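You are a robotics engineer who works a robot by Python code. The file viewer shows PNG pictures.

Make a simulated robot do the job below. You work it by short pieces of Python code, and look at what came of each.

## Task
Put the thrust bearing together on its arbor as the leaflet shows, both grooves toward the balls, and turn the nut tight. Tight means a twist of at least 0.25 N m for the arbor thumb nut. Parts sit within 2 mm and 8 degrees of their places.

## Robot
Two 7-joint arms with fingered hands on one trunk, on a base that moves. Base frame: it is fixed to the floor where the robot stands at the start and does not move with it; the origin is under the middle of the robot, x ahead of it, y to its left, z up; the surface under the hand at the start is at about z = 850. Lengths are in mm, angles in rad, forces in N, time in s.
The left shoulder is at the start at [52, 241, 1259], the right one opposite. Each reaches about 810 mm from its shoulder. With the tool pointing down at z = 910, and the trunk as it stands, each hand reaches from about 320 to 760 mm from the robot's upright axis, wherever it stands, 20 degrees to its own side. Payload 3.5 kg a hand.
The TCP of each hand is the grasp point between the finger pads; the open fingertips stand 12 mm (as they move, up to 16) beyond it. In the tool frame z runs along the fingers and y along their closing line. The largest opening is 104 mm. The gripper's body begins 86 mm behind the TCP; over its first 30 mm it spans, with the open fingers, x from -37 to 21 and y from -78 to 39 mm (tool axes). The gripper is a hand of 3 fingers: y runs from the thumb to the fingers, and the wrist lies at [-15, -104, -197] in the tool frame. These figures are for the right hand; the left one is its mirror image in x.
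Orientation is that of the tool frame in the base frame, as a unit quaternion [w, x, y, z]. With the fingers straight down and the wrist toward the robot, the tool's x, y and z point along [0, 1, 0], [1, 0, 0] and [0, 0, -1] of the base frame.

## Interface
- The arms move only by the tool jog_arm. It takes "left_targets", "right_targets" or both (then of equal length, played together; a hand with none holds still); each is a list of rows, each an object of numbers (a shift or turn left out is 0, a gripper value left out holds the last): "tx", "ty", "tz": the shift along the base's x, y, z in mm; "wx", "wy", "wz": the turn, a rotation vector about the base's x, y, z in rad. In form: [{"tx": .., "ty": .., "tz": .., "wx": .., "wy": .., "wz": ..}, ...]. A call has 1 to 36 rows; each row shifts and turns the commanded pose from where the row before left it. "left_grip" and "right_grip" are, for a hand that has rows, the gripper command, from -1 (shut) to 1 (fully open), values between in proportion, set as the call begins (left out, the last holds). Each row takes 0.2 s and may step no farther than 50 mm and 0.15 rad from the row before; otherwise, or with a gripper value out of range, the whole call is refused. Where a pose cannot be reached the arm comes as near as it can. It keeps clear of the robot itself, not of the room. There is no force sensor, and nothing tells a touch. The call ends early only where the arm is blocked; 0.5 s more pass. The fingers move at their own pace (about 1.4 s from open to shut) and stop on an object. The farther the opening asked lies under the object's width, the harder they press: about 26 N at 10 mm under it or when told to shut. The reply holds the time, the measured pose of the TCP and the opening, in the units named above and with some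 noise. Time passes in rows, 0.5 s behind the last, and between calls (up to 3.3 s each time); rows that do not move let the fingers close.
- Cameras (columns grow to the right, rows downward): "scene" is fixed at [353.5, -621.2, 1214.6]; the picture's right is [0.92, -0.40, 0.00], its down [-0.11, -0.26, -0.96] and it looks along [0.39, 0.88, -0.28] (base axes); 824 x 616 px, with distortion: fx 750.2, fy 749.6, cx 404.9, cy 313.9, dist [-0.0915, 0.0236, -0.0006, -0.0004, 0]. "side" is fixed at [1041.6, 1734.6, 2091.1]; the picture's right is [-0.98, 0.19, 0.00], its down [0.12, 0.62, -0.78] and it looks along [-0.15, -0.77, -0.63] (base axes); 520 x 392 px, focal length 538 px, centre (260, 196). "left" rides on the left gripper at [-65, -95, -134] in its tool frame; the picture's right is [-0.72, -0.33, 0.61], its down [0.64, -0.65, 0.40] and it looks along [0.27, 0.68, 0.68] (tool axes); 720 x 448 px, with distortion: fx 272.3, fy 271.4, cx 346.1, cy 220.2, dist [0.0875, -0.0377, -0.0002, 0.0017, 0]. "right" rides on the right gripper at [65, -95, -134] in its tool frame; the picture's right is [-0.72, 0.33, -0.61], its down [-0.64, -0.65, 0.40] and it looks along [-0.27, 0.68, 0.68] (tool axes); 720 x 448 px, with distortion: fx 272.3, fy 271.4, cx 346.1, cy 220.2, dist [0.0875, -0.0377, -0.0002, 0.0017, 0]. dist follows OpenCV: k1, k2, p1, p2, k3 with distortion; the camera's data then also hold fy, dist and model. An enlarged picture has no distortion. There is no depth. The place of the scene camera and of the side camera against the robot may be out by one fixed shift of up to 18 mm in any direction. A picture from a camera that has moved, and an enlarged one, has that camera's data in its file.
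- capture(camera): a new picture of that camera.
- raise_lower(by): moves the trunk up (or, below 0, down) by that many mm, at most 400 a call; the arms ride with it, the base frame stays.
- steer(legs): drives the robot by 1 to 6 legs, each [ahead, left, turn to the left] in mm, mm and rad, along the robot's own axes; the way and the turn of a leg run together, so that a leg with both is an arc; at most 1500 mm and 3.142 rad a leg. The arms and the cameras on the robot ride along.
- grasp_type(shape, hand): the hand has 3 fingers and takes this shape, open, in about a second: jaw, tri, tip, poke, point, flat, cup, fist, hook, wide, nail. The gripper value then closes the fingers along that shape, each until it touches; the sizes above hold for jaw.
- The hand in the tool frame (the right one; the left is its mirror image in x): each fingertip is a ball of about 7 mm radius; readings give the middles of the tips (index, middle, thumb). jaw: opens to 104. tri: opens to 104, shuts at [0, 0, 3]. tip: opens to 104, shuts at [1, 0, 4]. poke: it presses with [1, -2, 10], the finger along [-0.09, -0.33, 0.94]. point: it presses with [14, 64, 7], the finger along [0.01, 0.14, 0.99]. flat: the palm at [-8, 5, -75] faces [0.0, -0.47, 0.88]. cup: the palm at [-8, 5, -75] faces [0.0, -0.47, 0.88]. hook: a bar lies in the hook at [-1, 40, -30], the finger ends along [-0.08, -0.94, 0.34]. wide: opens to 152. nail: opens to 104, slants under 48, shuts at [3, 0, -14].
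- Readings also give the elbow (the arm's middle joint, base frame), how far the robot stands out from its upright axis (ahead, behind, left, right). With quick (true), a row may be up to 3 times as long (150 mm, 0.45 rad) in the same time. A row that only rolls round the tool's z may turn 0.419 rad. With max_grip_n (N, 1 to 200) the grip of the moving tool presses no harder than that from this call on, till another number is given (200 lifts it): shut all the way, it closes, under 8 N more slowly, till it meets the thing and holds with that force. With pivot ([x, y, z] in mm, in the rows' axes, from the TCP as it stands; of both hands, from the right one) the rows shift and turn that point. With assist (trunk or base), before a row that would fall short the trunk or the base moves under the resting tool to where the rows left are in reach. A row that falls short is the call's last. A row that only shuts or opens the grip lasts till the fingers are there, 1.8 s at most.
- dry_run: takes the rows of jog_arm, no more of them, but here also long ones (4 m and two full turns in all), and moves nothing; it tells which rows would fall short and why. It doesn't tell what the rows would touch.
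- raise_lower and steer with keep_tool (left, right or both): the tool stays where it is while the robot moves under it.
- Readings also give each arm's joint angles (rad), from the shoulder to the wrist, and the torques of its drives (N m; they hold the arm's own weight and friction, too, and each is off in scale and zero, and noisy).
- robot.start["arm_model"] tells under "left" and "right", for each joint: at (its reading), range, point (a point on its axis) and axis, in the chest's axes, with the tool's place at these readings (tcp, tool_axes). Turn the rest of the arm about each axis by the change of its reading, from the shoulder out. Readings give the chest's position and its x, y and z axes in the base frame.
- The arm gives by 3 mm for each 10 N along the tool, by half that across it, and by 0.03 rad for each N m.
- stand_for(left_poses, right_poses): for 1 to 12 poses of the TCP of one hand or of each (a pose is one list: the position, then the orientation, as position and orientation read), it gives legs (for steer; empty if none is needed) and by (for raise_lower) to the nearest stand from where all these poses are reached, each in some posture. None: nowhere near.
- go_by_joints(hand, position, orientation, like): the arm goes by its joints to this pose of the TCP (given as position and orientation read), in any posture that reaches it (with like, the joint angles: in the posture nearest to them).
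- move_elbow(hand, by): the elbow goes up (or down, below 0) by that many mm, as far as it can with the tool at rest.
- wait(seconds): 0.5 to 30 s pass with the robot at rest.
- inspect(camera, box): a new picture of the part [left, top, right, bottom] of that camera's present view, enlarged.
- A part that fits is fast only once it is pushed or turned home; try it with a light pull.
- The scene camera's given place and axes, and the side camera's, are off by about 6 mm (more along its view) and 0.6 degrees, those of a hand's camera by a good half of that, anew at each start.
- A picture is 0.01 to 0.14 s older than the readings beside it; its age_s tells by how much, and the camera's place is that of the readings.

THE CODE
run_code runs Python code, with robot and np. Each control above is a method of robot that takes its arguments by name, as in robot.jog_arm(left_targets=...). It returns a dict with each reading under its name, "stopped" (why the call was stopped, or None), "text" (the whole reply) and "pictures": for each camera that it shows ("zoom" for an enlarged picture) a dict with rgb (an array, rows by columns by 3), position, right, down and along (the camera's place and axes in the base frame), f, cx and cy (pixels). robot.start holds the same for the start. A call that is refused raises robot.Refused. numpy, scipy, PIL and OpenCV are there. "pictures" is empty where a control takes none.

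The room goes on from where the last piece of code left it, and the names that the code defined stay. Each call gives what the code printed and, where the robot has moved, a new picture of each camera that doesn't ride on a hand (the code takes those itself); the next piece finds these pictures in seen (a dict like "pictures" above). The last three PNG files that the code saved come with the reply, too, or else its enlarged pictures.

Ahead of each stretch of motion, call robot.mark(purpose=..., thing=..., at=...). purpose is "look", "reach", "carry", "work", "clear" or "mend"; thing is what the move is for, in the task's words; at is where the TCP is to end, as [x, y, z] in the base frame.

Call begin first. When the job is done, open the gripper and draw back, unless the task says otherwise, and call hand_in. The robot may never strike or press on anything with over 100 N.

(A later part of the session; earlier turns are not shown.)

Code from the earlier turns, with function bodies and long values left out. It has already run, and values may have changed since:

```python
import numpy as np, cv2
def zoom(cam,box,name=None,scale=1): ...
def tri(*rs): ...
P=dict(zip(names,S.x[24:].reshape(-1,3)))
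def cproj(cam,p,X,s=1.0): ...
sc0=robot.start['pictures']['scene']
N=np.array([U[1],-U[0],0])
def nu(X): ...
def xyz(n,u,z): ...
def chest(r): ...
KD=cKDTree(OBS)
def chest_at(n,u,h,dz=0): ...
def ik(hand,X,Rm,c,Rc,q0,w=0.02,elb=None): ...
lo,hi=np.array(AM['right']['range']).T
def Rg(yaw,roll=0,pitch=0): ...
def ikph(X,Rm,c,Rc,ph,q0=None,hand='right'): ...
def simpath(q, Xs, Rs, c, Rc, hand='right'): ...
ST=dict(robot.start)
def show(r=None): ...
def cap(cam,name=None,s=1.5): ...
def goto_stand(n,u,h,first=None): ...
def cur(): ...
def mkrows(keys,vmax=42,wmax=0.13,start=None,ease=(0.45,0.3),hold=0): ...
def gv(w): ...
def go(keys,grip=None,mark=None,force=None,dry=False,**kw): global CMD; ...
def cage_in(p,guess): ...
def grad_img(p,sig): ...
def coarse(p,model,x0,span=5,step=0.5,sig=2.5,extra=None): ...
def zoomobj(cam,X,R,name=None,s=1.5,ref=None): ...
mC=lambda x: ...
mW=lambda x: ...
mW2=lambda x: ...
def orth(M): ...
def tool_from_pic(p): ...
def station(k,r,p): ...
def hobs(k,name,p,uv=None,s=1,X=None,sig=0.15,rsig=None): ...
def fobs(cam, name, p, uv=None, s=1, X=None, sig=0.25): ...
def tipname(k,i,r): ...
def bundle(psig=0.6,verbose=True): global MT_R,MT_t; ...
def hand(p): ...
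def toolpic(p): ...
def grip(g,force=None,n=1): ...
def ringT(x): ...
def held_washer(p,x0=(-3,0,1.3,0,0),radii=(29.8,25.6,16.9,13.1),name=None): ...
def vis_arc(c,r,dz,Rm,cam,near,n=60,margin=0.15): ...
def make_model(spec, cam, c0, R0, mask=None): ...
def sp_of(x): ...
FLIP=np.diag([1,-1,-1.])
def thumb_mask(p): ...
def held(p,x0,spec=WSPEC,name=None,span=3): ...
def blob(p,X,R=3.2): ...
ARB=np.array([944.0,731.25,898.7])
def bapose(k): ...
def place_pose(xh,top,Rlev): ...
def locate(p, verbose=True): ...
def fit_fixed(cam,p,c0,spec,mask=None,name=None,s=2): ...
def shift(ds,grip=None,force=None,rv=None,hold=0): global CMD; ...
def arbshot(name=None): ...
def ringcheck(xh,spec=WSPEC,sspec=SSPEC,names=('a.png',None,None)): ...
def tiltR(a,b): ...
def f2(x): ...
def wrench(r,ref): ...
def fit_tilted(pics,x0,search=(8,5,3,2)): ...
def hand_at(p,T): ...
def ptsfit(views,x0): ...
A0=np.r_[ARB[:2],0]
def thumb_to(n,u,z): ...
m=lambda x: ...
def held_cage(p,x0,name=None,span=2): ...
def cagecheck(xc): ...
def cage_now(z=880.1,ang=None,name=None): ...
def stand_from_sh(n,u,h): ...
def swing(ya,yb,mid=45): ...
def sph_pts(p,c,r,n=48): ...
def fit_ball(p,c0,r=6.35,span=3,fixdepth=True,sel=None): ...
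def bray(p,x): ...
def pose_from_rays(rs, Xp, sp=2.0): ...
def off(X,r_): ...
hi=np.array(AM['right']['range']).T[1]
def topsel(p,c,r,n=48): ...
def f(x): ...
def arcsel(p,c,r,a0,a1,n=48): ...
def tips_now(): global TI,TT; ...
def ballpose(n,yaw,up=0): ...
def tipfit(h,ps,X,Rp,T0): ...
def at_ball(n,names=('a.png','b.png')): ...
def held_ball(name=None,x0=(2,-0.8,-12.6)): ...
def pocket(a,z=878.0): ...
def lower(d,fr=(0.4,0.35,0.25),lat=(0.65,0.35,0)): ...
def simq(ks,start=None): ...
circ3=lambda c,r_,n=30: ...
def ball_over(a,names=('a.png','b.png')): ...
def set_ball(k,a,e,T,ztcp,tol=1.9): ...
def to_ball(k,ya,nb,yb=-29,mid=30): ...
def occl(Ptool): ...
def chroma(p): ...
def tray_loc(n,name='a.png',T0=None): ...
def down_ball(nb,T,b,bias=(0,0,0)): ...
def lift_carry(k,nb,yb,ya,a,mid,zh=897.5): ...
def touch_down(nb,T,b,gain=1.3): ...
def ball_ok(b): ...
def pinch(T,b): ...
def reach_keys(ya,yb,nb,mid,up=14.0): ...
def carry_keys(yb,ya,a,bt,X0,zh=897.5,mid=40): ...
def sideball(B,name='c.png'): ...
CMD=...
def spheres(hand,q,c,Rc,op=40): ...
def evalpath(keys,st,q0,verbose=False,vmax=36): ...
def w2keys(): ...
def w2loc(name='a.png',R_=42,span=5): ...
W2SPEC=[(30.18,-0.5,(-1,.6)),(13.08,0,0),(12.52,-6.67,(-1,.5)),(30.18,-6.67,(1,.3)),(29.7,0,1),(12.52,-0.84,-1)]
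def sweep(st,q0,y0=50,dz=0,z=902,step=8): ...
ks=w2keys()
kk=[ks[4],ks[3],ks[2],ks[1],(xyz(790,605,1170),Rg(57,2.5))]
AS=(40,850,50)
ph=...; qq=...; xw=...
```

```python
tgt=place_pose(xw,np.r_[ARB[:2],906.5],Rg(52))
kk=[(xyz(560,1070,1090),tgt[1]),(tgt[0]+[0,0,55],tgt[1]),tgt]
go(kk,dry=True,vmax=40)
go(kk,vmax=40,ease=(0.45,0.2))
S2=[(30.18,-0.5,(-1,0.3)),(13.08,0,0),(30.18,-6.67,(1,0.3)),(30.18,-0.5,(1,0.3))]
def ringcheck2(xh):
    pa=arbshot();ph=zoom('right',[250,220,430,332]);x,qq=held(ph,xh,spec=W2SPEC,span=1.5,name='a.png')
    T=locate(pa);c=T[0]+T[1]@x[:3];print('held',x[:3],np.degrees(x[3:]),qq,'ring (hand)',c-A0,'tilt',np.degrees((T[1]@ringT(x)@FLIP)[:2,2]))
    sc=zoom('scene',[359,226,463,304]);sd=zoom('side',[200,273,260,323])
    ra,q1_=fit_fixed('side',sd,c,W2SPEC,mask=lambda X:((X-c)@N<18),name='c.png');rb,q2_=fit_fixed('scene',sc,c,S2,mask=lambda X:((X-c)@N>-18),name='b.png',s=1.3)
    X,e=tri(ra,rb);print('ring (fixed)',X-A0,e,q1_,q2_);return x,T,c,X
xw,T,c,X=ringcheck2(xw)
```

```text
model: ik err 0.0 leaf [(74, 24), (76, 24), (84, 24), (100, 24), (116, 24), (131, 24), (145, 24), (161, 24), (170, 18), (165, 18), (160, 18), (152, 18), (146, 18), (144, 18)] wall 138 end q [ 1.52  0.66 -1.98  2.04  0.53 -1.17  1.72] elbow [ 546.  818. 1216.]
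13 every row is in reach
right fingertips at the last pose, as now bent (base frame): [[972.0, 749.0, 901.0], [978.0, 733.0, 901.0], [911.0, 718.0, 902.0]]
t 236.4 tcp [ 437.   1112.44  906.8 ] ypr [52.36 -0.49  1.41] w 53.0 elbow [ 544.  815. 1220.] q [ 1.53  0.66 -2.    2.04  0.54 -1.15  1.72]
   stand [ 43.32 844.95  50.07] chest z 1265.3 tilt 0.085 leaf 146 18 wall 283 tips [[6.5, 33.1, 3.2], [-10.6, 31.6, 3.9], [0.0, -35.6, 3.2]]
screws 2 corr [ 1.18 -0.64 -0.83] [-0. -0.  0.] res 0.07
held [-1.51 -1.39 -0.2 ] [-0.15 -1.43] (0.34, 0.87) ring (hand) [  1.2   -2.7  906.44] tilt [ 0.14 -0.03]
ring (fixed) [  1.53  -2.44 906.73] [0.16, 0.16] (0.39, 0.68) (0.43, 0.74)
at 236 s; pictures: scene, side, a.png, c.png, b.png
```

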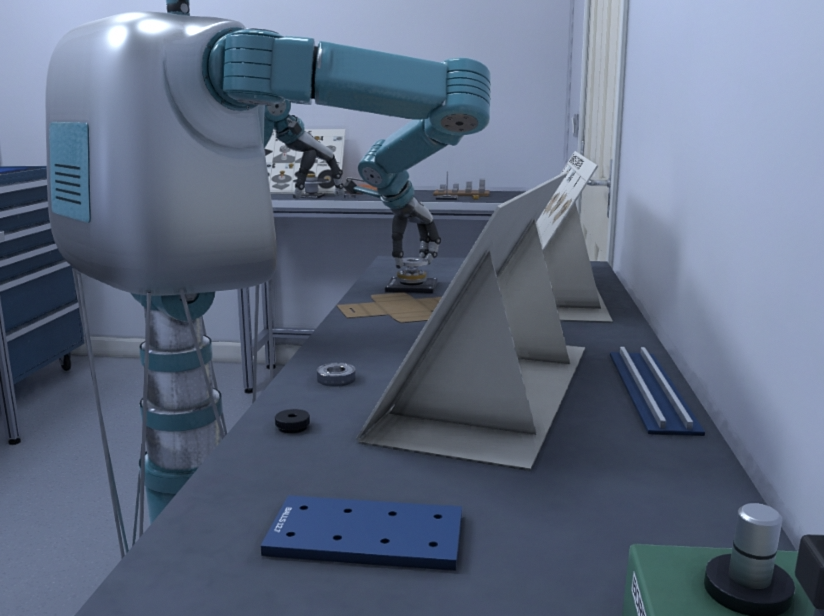

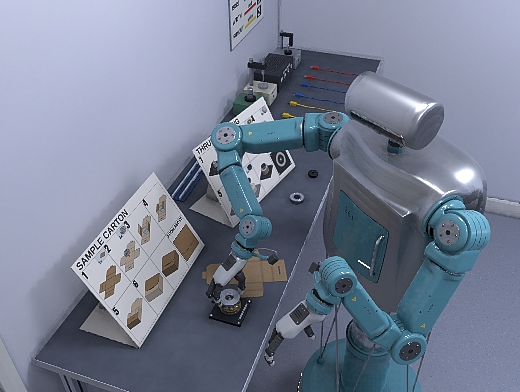

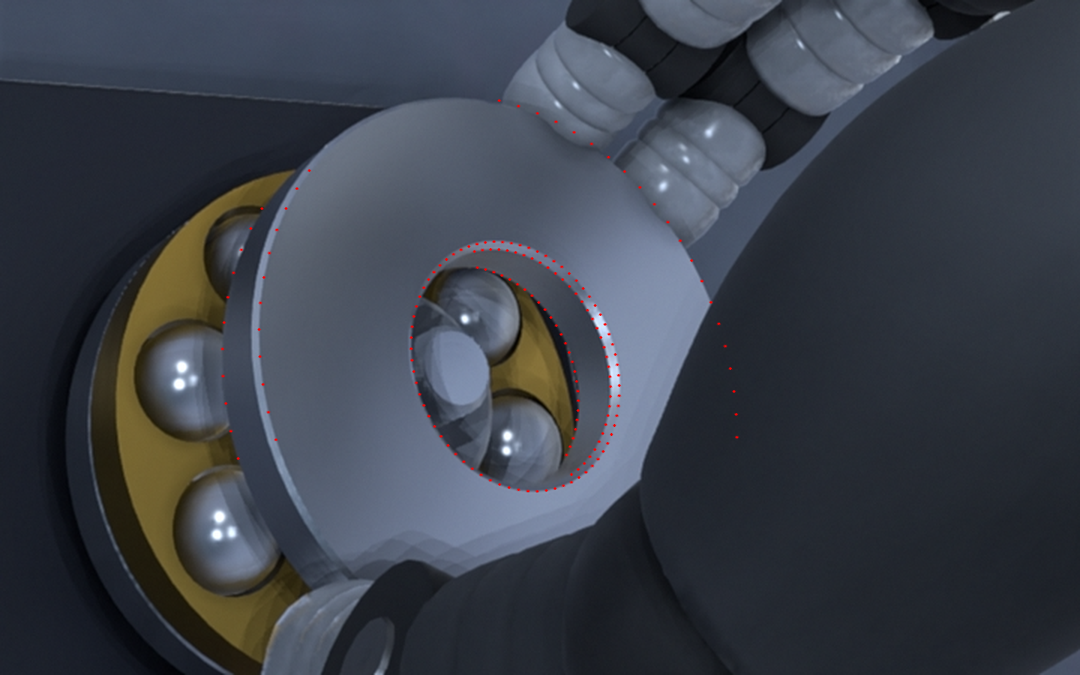

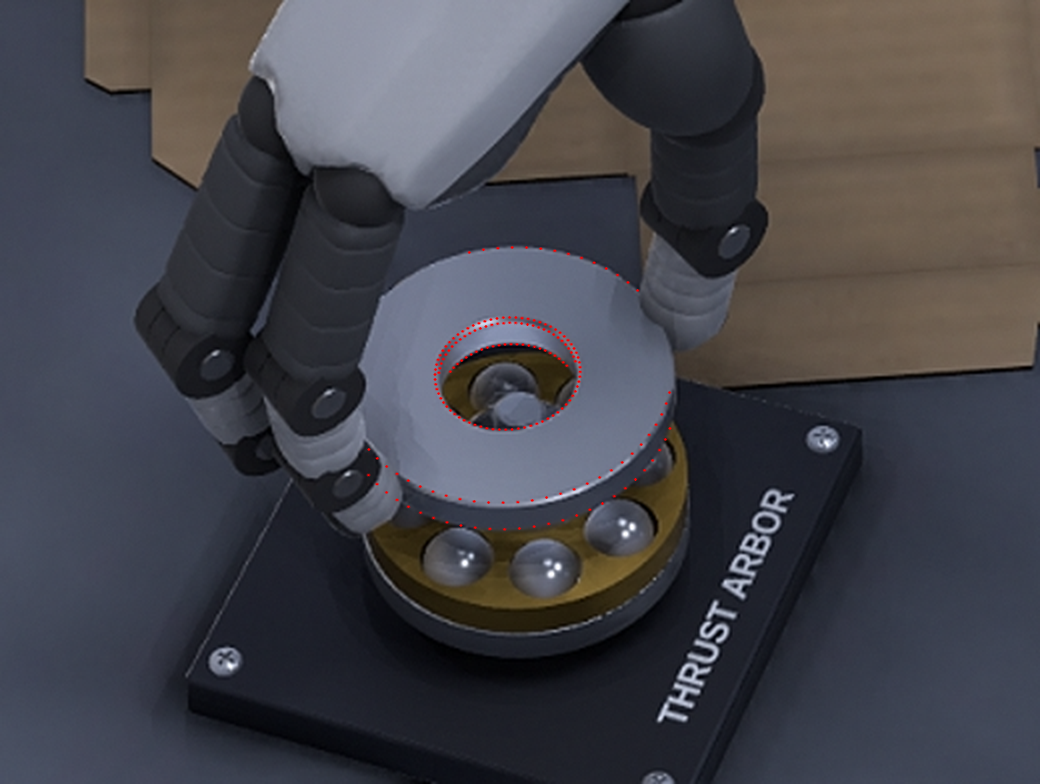

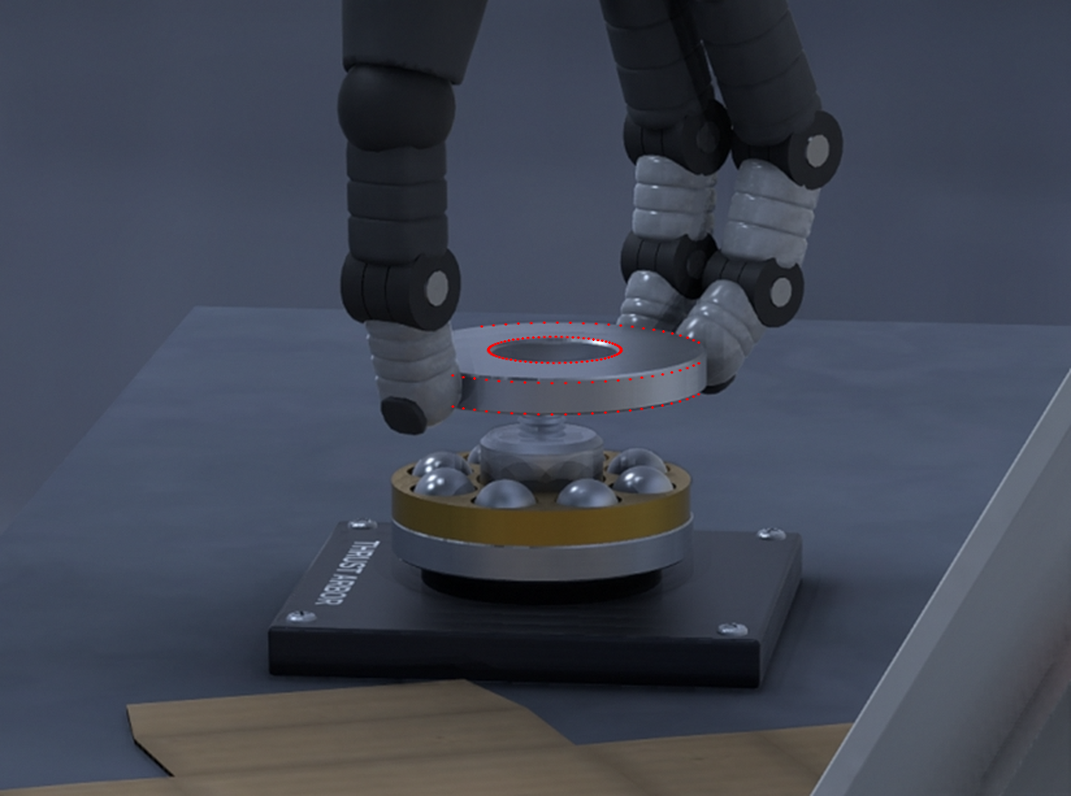

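```python
e=0.5*(c+X)-A0
r=shift([(-e[0]*0.5,-e[1]*0.5,-3),(-e[0]*0.3,-e[1]*0.3,-3.7)])
xw,T,c,X=ringcheck2(xw)
```

```text
t 237.4 tcp [ 437.45 1114.81  899.1 ] ypr [52.36 -0.49  1.41] w 53.0 elbow [ 542.  819. 1213.] q [ 1.51  0.65 -2.    2.01  0.52 -1.14  1.72]
   stand [ 43.32 844.95  50.07] chest z 1265.3 tilt 0.085 leaf 145 18 wall 285 tips [[6.5, 33.1, 3.2], [-10.6, 31.6, 3.9], [0.0, -35.6, 3.2]]
screws 2 corr [ 1.07 -1.15 -0.93] [-0.    0.    0.01] res 0.25
held [-1.47 -1.45 -0.32] [ 0.02 -1.45] (0.36, 0.89) ring (hand) [  1.2   -0.65 898.22] tilt [0.25 0.02]
ring (fixed) [  1.54  -0.41 898.53] [0.11, 0.11] (0.43, 0.76) (0.43, 0.82)
at 237 s; pictures: scene, side, a.png, c.png, b.png
```

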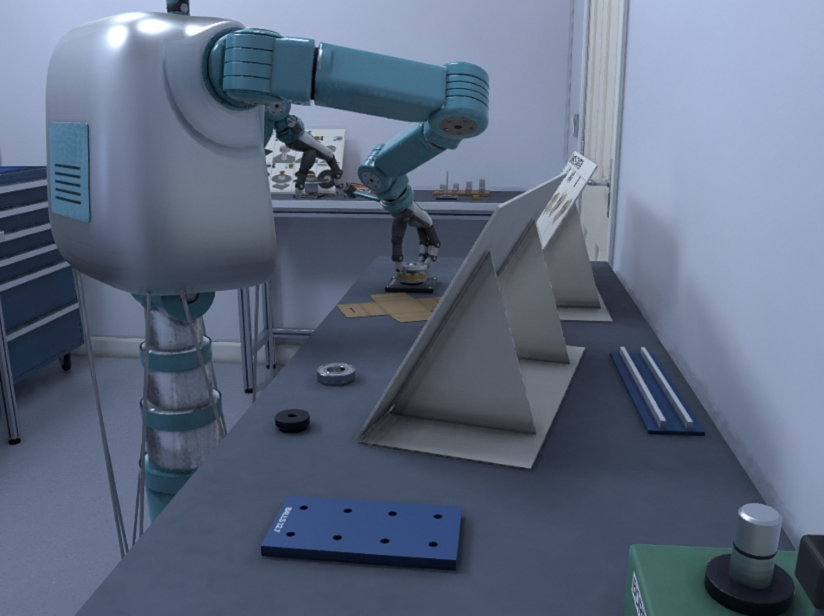

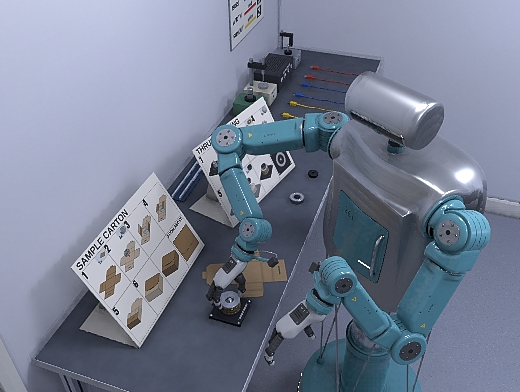

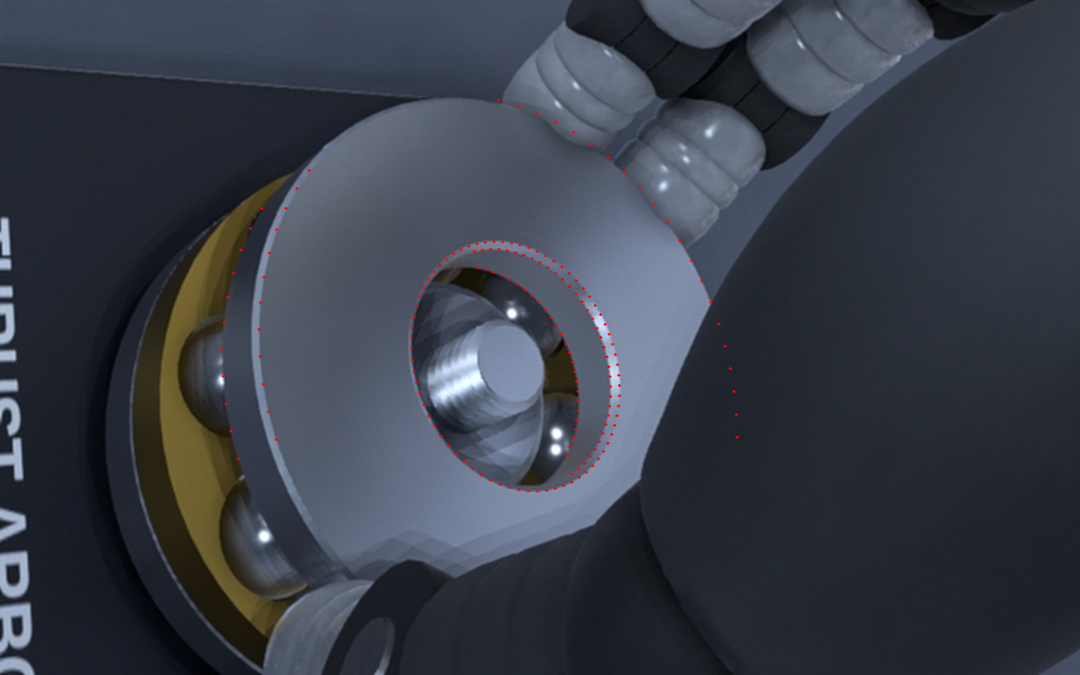

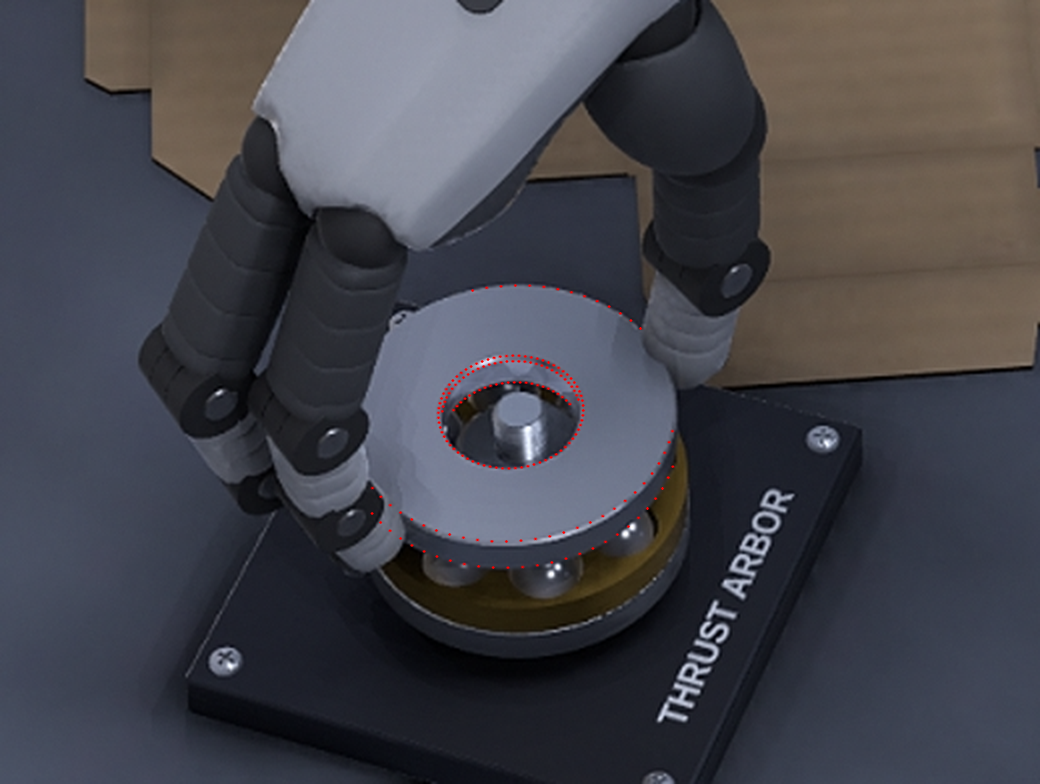

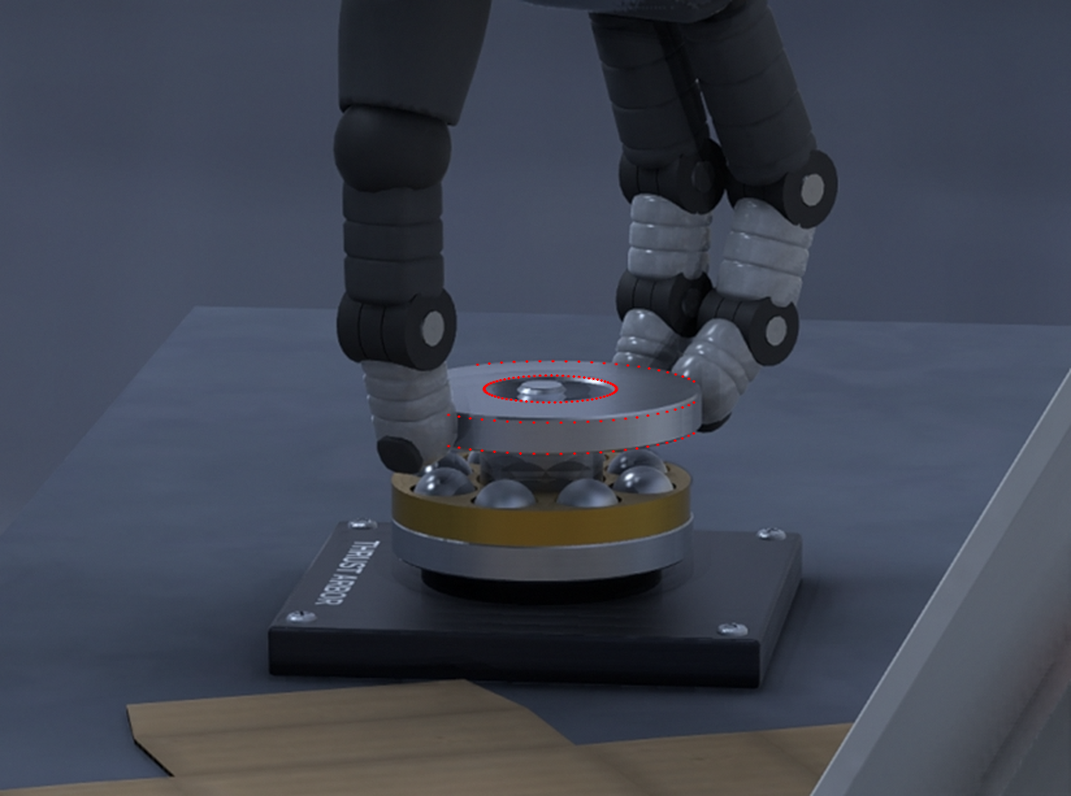

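```python
e=0.5*(c+X)-A0
r=shift([(-e[0]*0.85,-e[1]*0.7,-0.3)])
xw,T,c,X=ringcheck2(xw)
```

```text
t 237.9 tcp [ 434.24 1112.78  898.7 ] ypr [52.2  -0.48  1.52] w 53.0 elbow [ 542.  819. 1213.] q [ 1.51  0.65 -2.    2.02  0.52 -1.15  1.73]
   stand [ 43.32 844.95  50.07] chest z 1265.3 tilt 0.085 leaf 145 18 wall 285 tips [[6.5, 33.1, 3.2], [-10.6, 31.6, 3.9], [0.0, -35.6, 3.2]]
screws 2 corr [ 0.9  -0.88  0.38] [ 0. -0. -0.] res 0.1
held [-1.52 -1.4  -0.22] [-0.18 -1.44] (0.31, 0.85) ring (hand) [ -0.83  -0.28 897.86] tilt [ 0.22 -0.01]
ring (fixed) [ -0.36  -0.18 898.3 ] [0.15, 0.15] (0.39, 0.77) (0.42, 0.82)
at 238 s; pictures: scene, side, a.png, c.png, b.png
```

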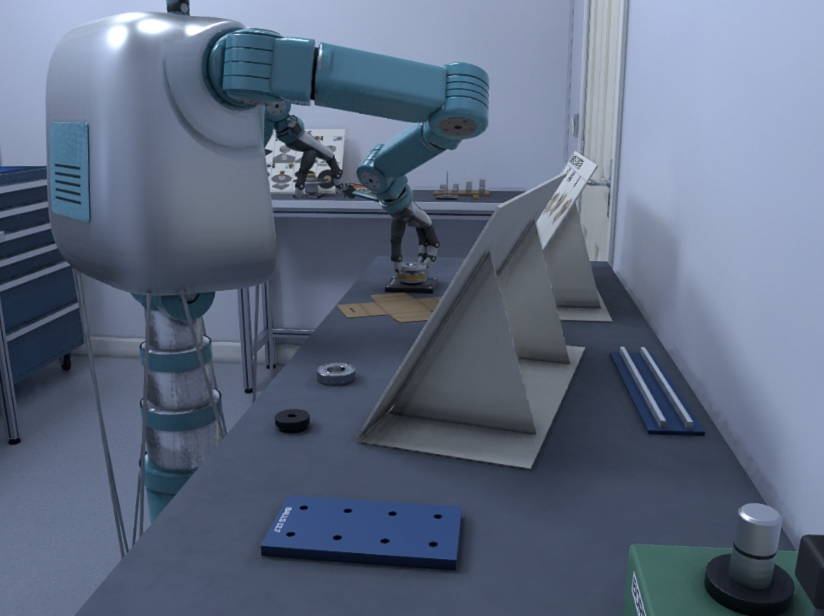

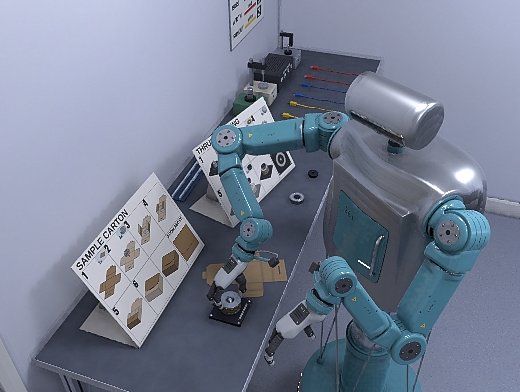

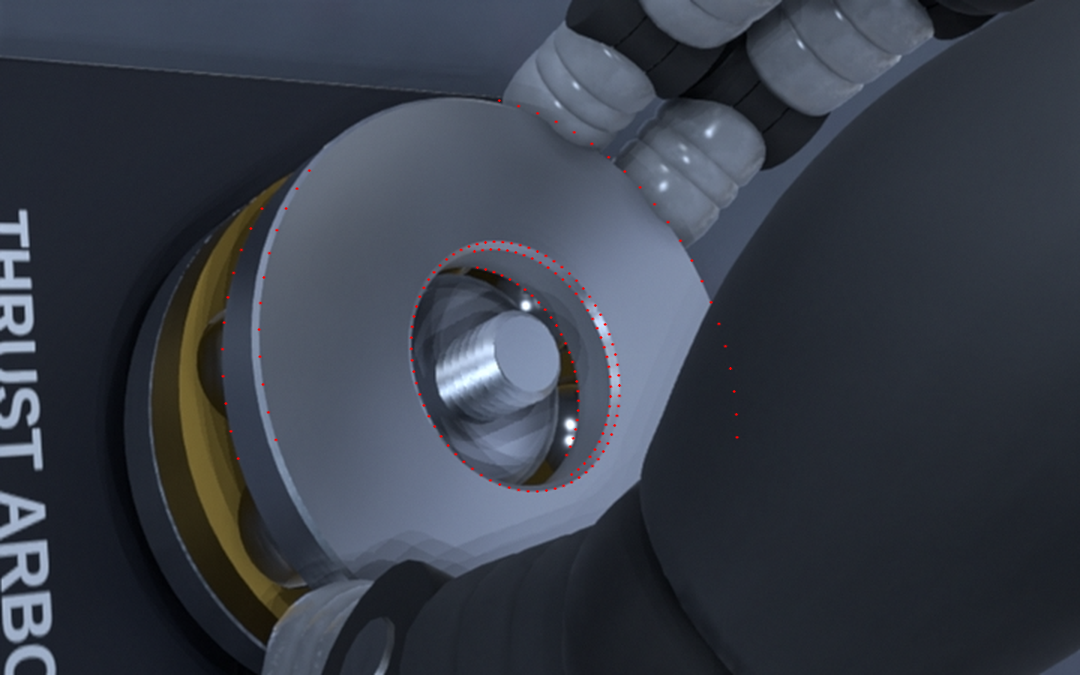

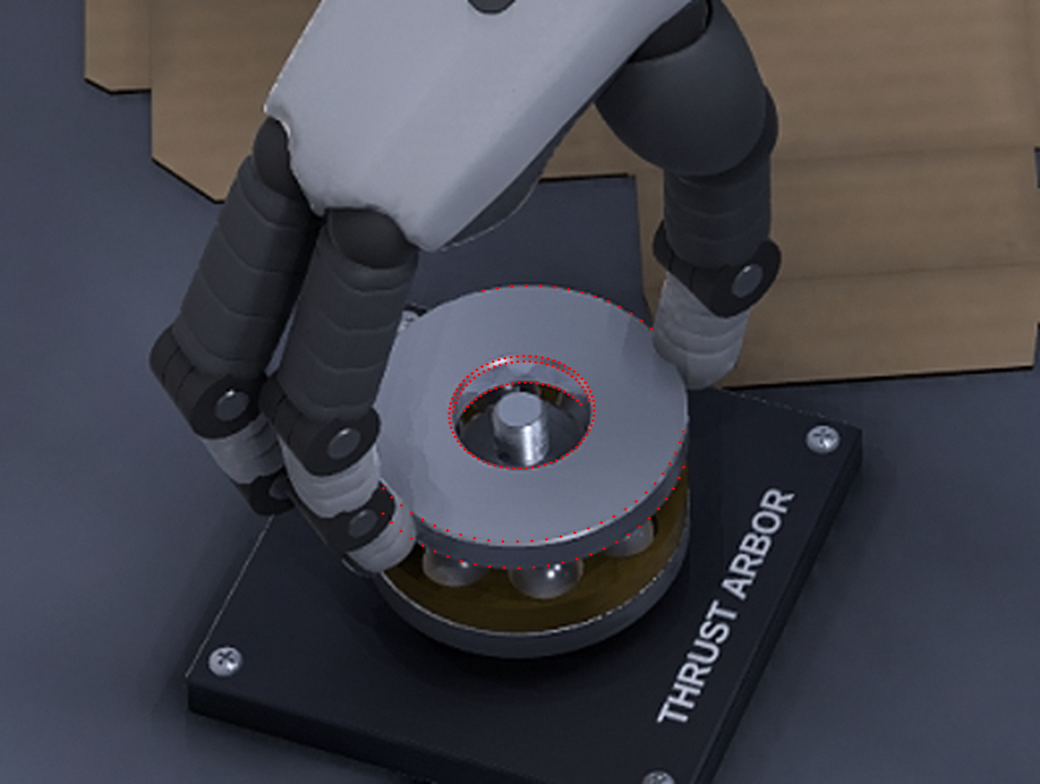

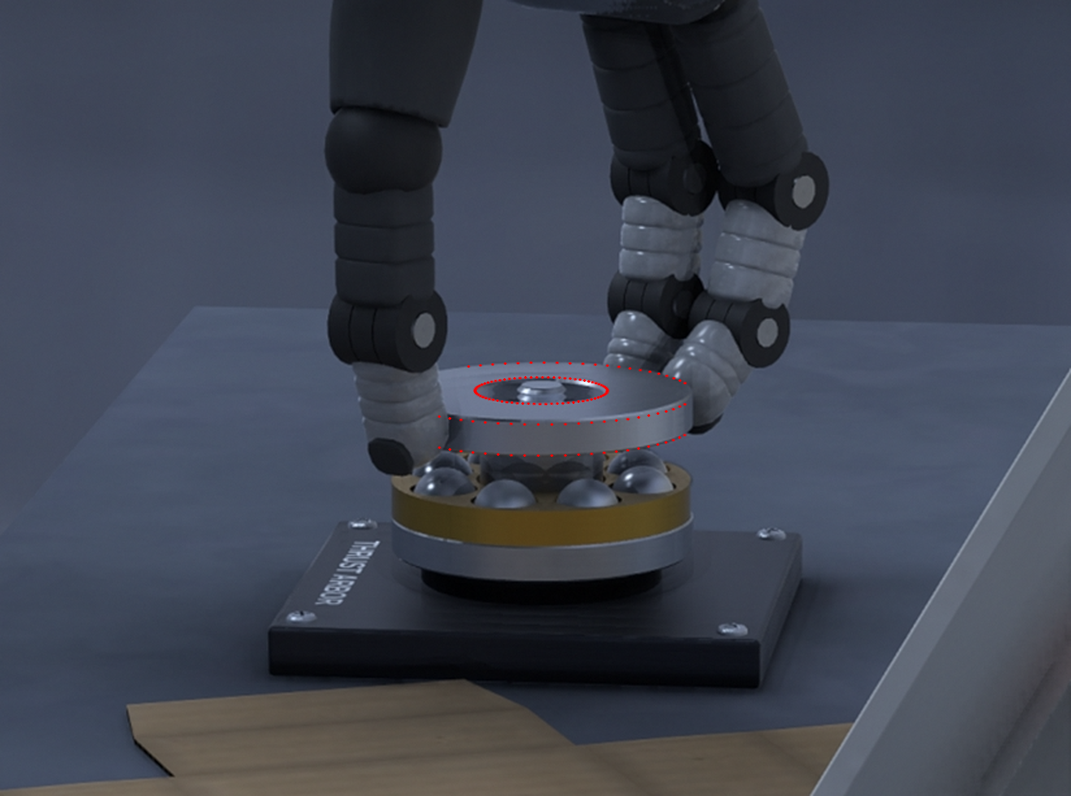

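```python
ref=ST
r=shift([(0,0,-1.6),(0,0,-2),(0,0,-2.2),(0,0,-1.6),(0,0,-0.8)]);print(wrench(r,ref)[1])
xw,T,c,X=ringcheck2(xw)
```

```text
t 239.2 tcp [ 435.37 1112.64  891.3 ] ypr [52.26 -0.49  1.41] w 53.1 elbow [ 543.  819. 1206.] q [ 1.49  0.64 -2.    2.    0.5  -1.14  1.73]
   stand [ 43.32 844.95  50.07] chest z 1265.3 tilt 0.085 leaf 144 18 wall 287 tips [[6.5, 33.1, 3.2], [-10.6, 31.6, 3.9], [0.0, -35.6, 3.2]]
[-0.49 -0.49 -0.48 -0.27  0.33  0.1  -0.09]
screws 2 corr [ 0.57 -1.29  0.5 ] [-0.  0.  0.] res 0.03
held [-1.69 -1.41 -0.32] [-0.14 -0.9 ] (0.36, 0.72) ring (hand) [ -0.25  -0.27 889.75] tilt [ 0.38 -0.44]
ring (fixed) [  0.01  -0.12 890.02] [0.1, 0.1] (0.47, 0.68) (0.48, 0.79)
at 239 s; pictures: scene, side, a.png, c.png, b.png
```

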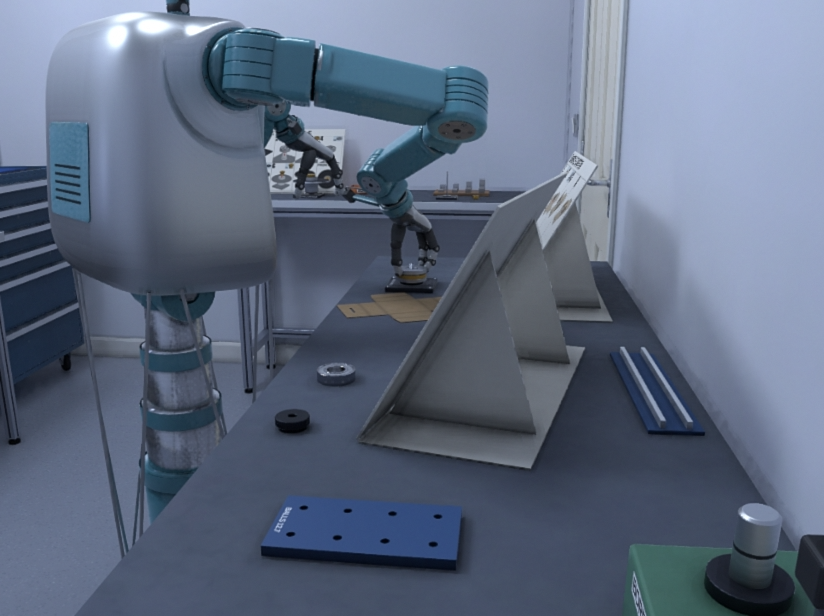

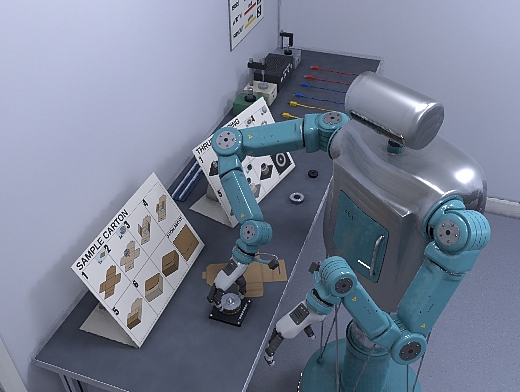

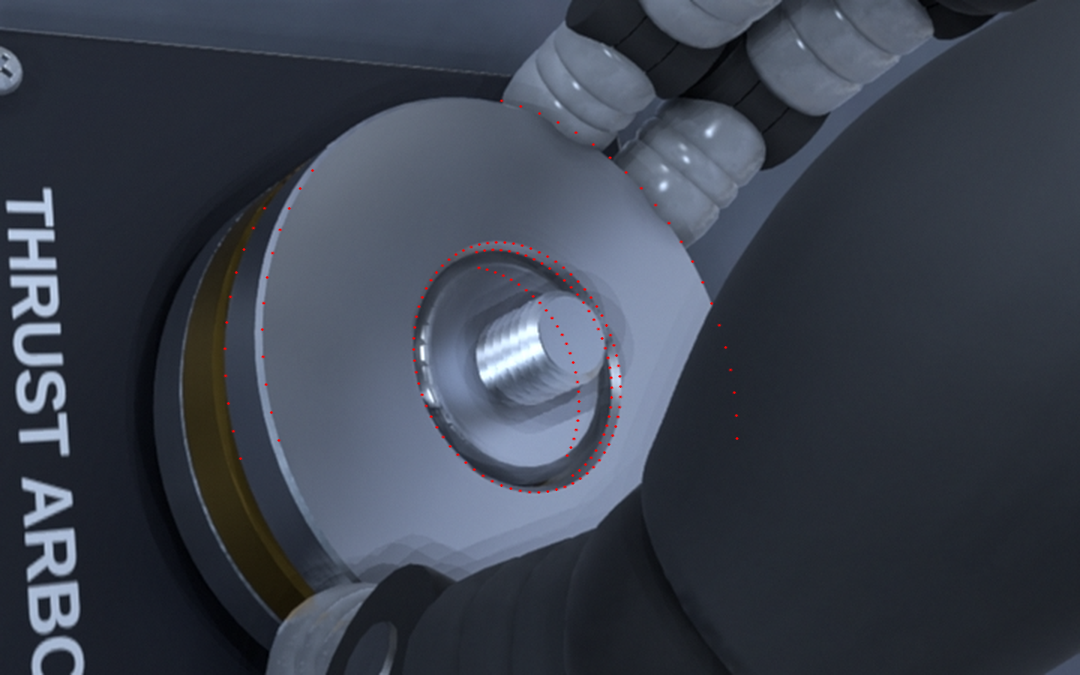

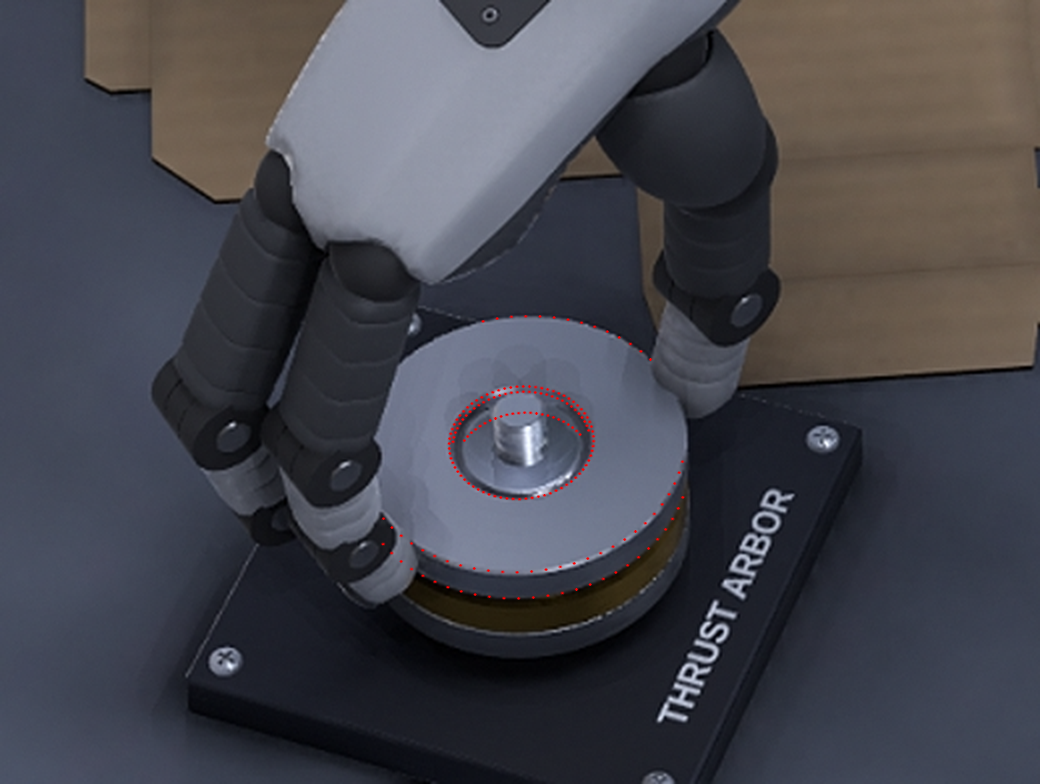

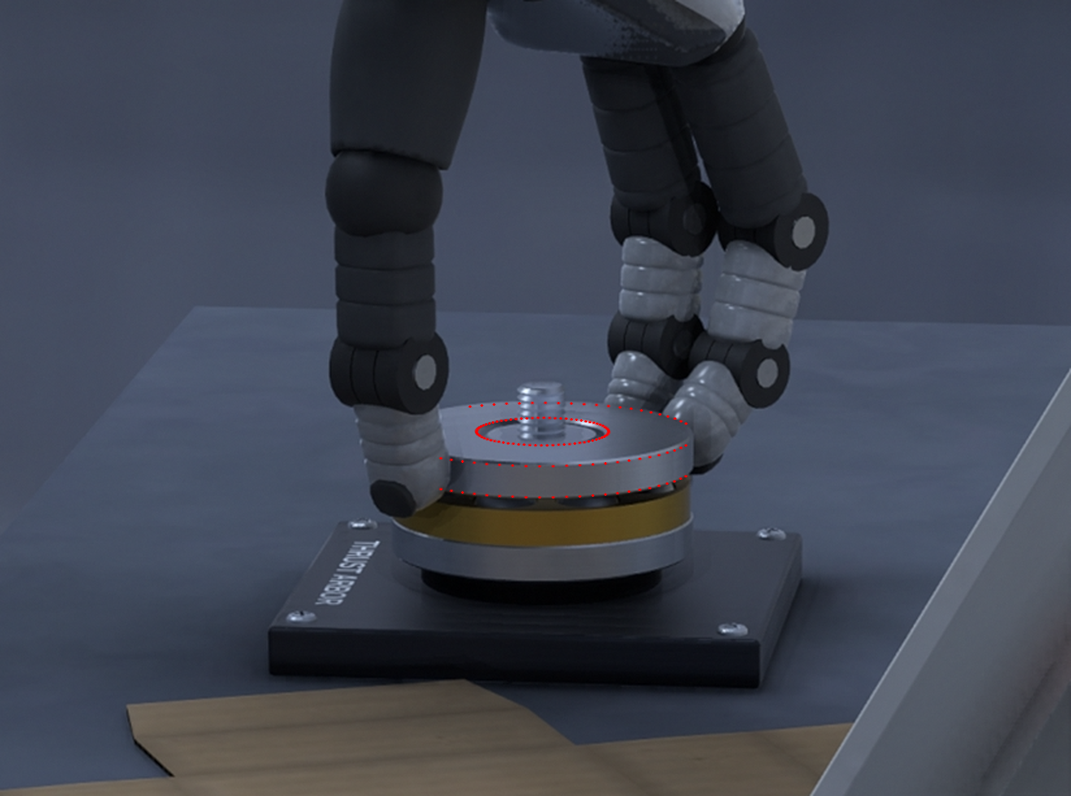

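```python
robot.mark(purpose='clear',thing='upper grooved washer',at=[float(v) for v in CMD[0]])
r=grip(gv(74),200)
def nutpose(yaw,up=0): return P['nut']+[0,0,-0.8+up]-Rg(yaw)@np.array([-1.3,0,0]),Rg(yaw)
def to_nut(yn): return [(CMD[0]+[0,0,28],CMD[1]),(xyz(440,1060,945),Rg(52)),(xyz(440,800,945),Rg(0.6*52+0.4*yn)),(xyz(400,520,935),Rg(0.15*52+0.85*yn)),nutpose(yn,45),nutpose(yn,20)]
def from_nut(yn,ya): return [nutpose(yn,40),(xyz(400,520,940),Rg(0.9*yn+0.1*ya)),(xyz(430,700,945),Rg(0.7*yn+0.3*ya)),(xyz(440,880,950),Rg(0.42*yn+0.58*ya)),(xyz(437,1050,950),Rg(0.1*yn+0.9*ya)),(np.r_[ARB[:2],940],Rg(ya)),(np.r_[ARB[:2],918],Rg(ya))]
c,Rc=chest(ST);q0=np.array(ST['right_joint angles'])
for yn in (20,50,80,110):
    k1=to_nut(yn)+[nutpose(yn)];rows,Xs,Rs=mkrows(k1,start=CMD);o=simpath(q0,Xs,Rs,c,Rc);print(yn,len(rows),'err',round(max(a[1] for a in o),1),'leaf',round(min(a[2] for a in o)),o[-1][0],o[-1][5].round(),robot.dry_run(right_targets=rows)['text'].split('\n')[0][:100])
    rows,Xs,Rs=mkrows(from_nut(yn,245),start=nutpose(yn));o2=simpath(o[-1][0],Xs,Rs,c,Rc);Q=np.array([a[0] for a in o2]);print('   back',len(rows),'err',round(max(a[1] for a in o2),1),'leaf',round(min(a[2] for a in o2)),'maxstep',np.abs(np.diff(Q,axis=0)).max().round(2),o2[-1][0],o2[-1][5].round())
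zoom('scene',[375,240,455,300],'a.png',1.2)
uv=cproj('scene',sc0,P['nut'])[0];zoom('scene',[int(v) for v in (uv[0]-69,uv[1]-45,uv[0]+69,uv[1]+58)],'b.png',1.3);
```

```text
t 240.5 tcp [ 435.38 1112.41  891.4 ] ypr [52.26 -0.49  1.41] w 75.8 elbow [ 543.  819. 1206.] q [ 1.49  0.64 -2.    2.    0.5  -1.14  1.73]
   stand [ 43.32 844.95  50.07] chest z 1265.3 tilt 0.085 leaf 144 18 wall 286 tips [[6.6, 43.6, 3.9], [-10.7, 43.3, 3.8], [-1.2, -44.9, 3.8]]
20 23 err 57.2 leaf 45 [ 0.25  1.6  -2.57  1.96 -1.13 -1.48  3.  ] [ 475.  519. 1254.] right hand would fall short: row 6, 7, 8, 9, 10, 11, 12, 13, 14, 15, 16, 17, 18, 19, 20 (row 6: join
   back 35 err 202.9 leaf 45 maxstep 0.19 [-1.07  2.57  0.27  1.94 -2.86 -0.33  2.4 ] [ 539.  818. 1342.]
50 23 err 44.8 leaf 58 [-1.15  1.48 -1.24  1.57 -1.56 -1.54  3.  ] [ 456.  502. 1237.] right hand would fall short: row 6, 7, 8, 9, 10, 11, 12, 13, 14, 15, 16, 17, 18, 19, 20 (row 6: join
   back 33 err 202.8 leaf 58 maxstep 0.22 [-1.07  2.57  0.27  1.94 -2.86 -0.33  2.4 ] [ 539.  818. 1342.]
80 23 err 33.7 leaf 72 [-0.36  1.49 -2.07  1.35 -1.84 -1.56  2.87] [ 466.  513. 1224.] right hand would fall short: row 6, 7, 8, 9, 10, 11, 12, 13, 14, 15, 16, 17, 18, 19, 20 (row 6: join
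   back 29 err 202.8 leaf 72 maxstep 0.2 [-1.07  2.57  0.27  1.94 -2.86 -0.33  2.4 ] [ 539.  818. 1342.]
110 23 err 22.4 leaf 64 [-0.43  1.57 -1.85  1.31 -2.22 -1.37  2.64] [ 477.  521. 1244.] right hand would fall short: row 6, 7, 8, 9, 10, 11, 12, 13, 14, 15, 16, 17, 18, 19, 20 (row 6: join
   back 25 err 202.8 leaf 64 maxstep 0.2 [-1.07  2.57  0.27  1.94 -2.86 -0.33  2.4 ] [ 539.  818. 1342.]
at 240 s; pictures: scene, side, a.png, b.png
```

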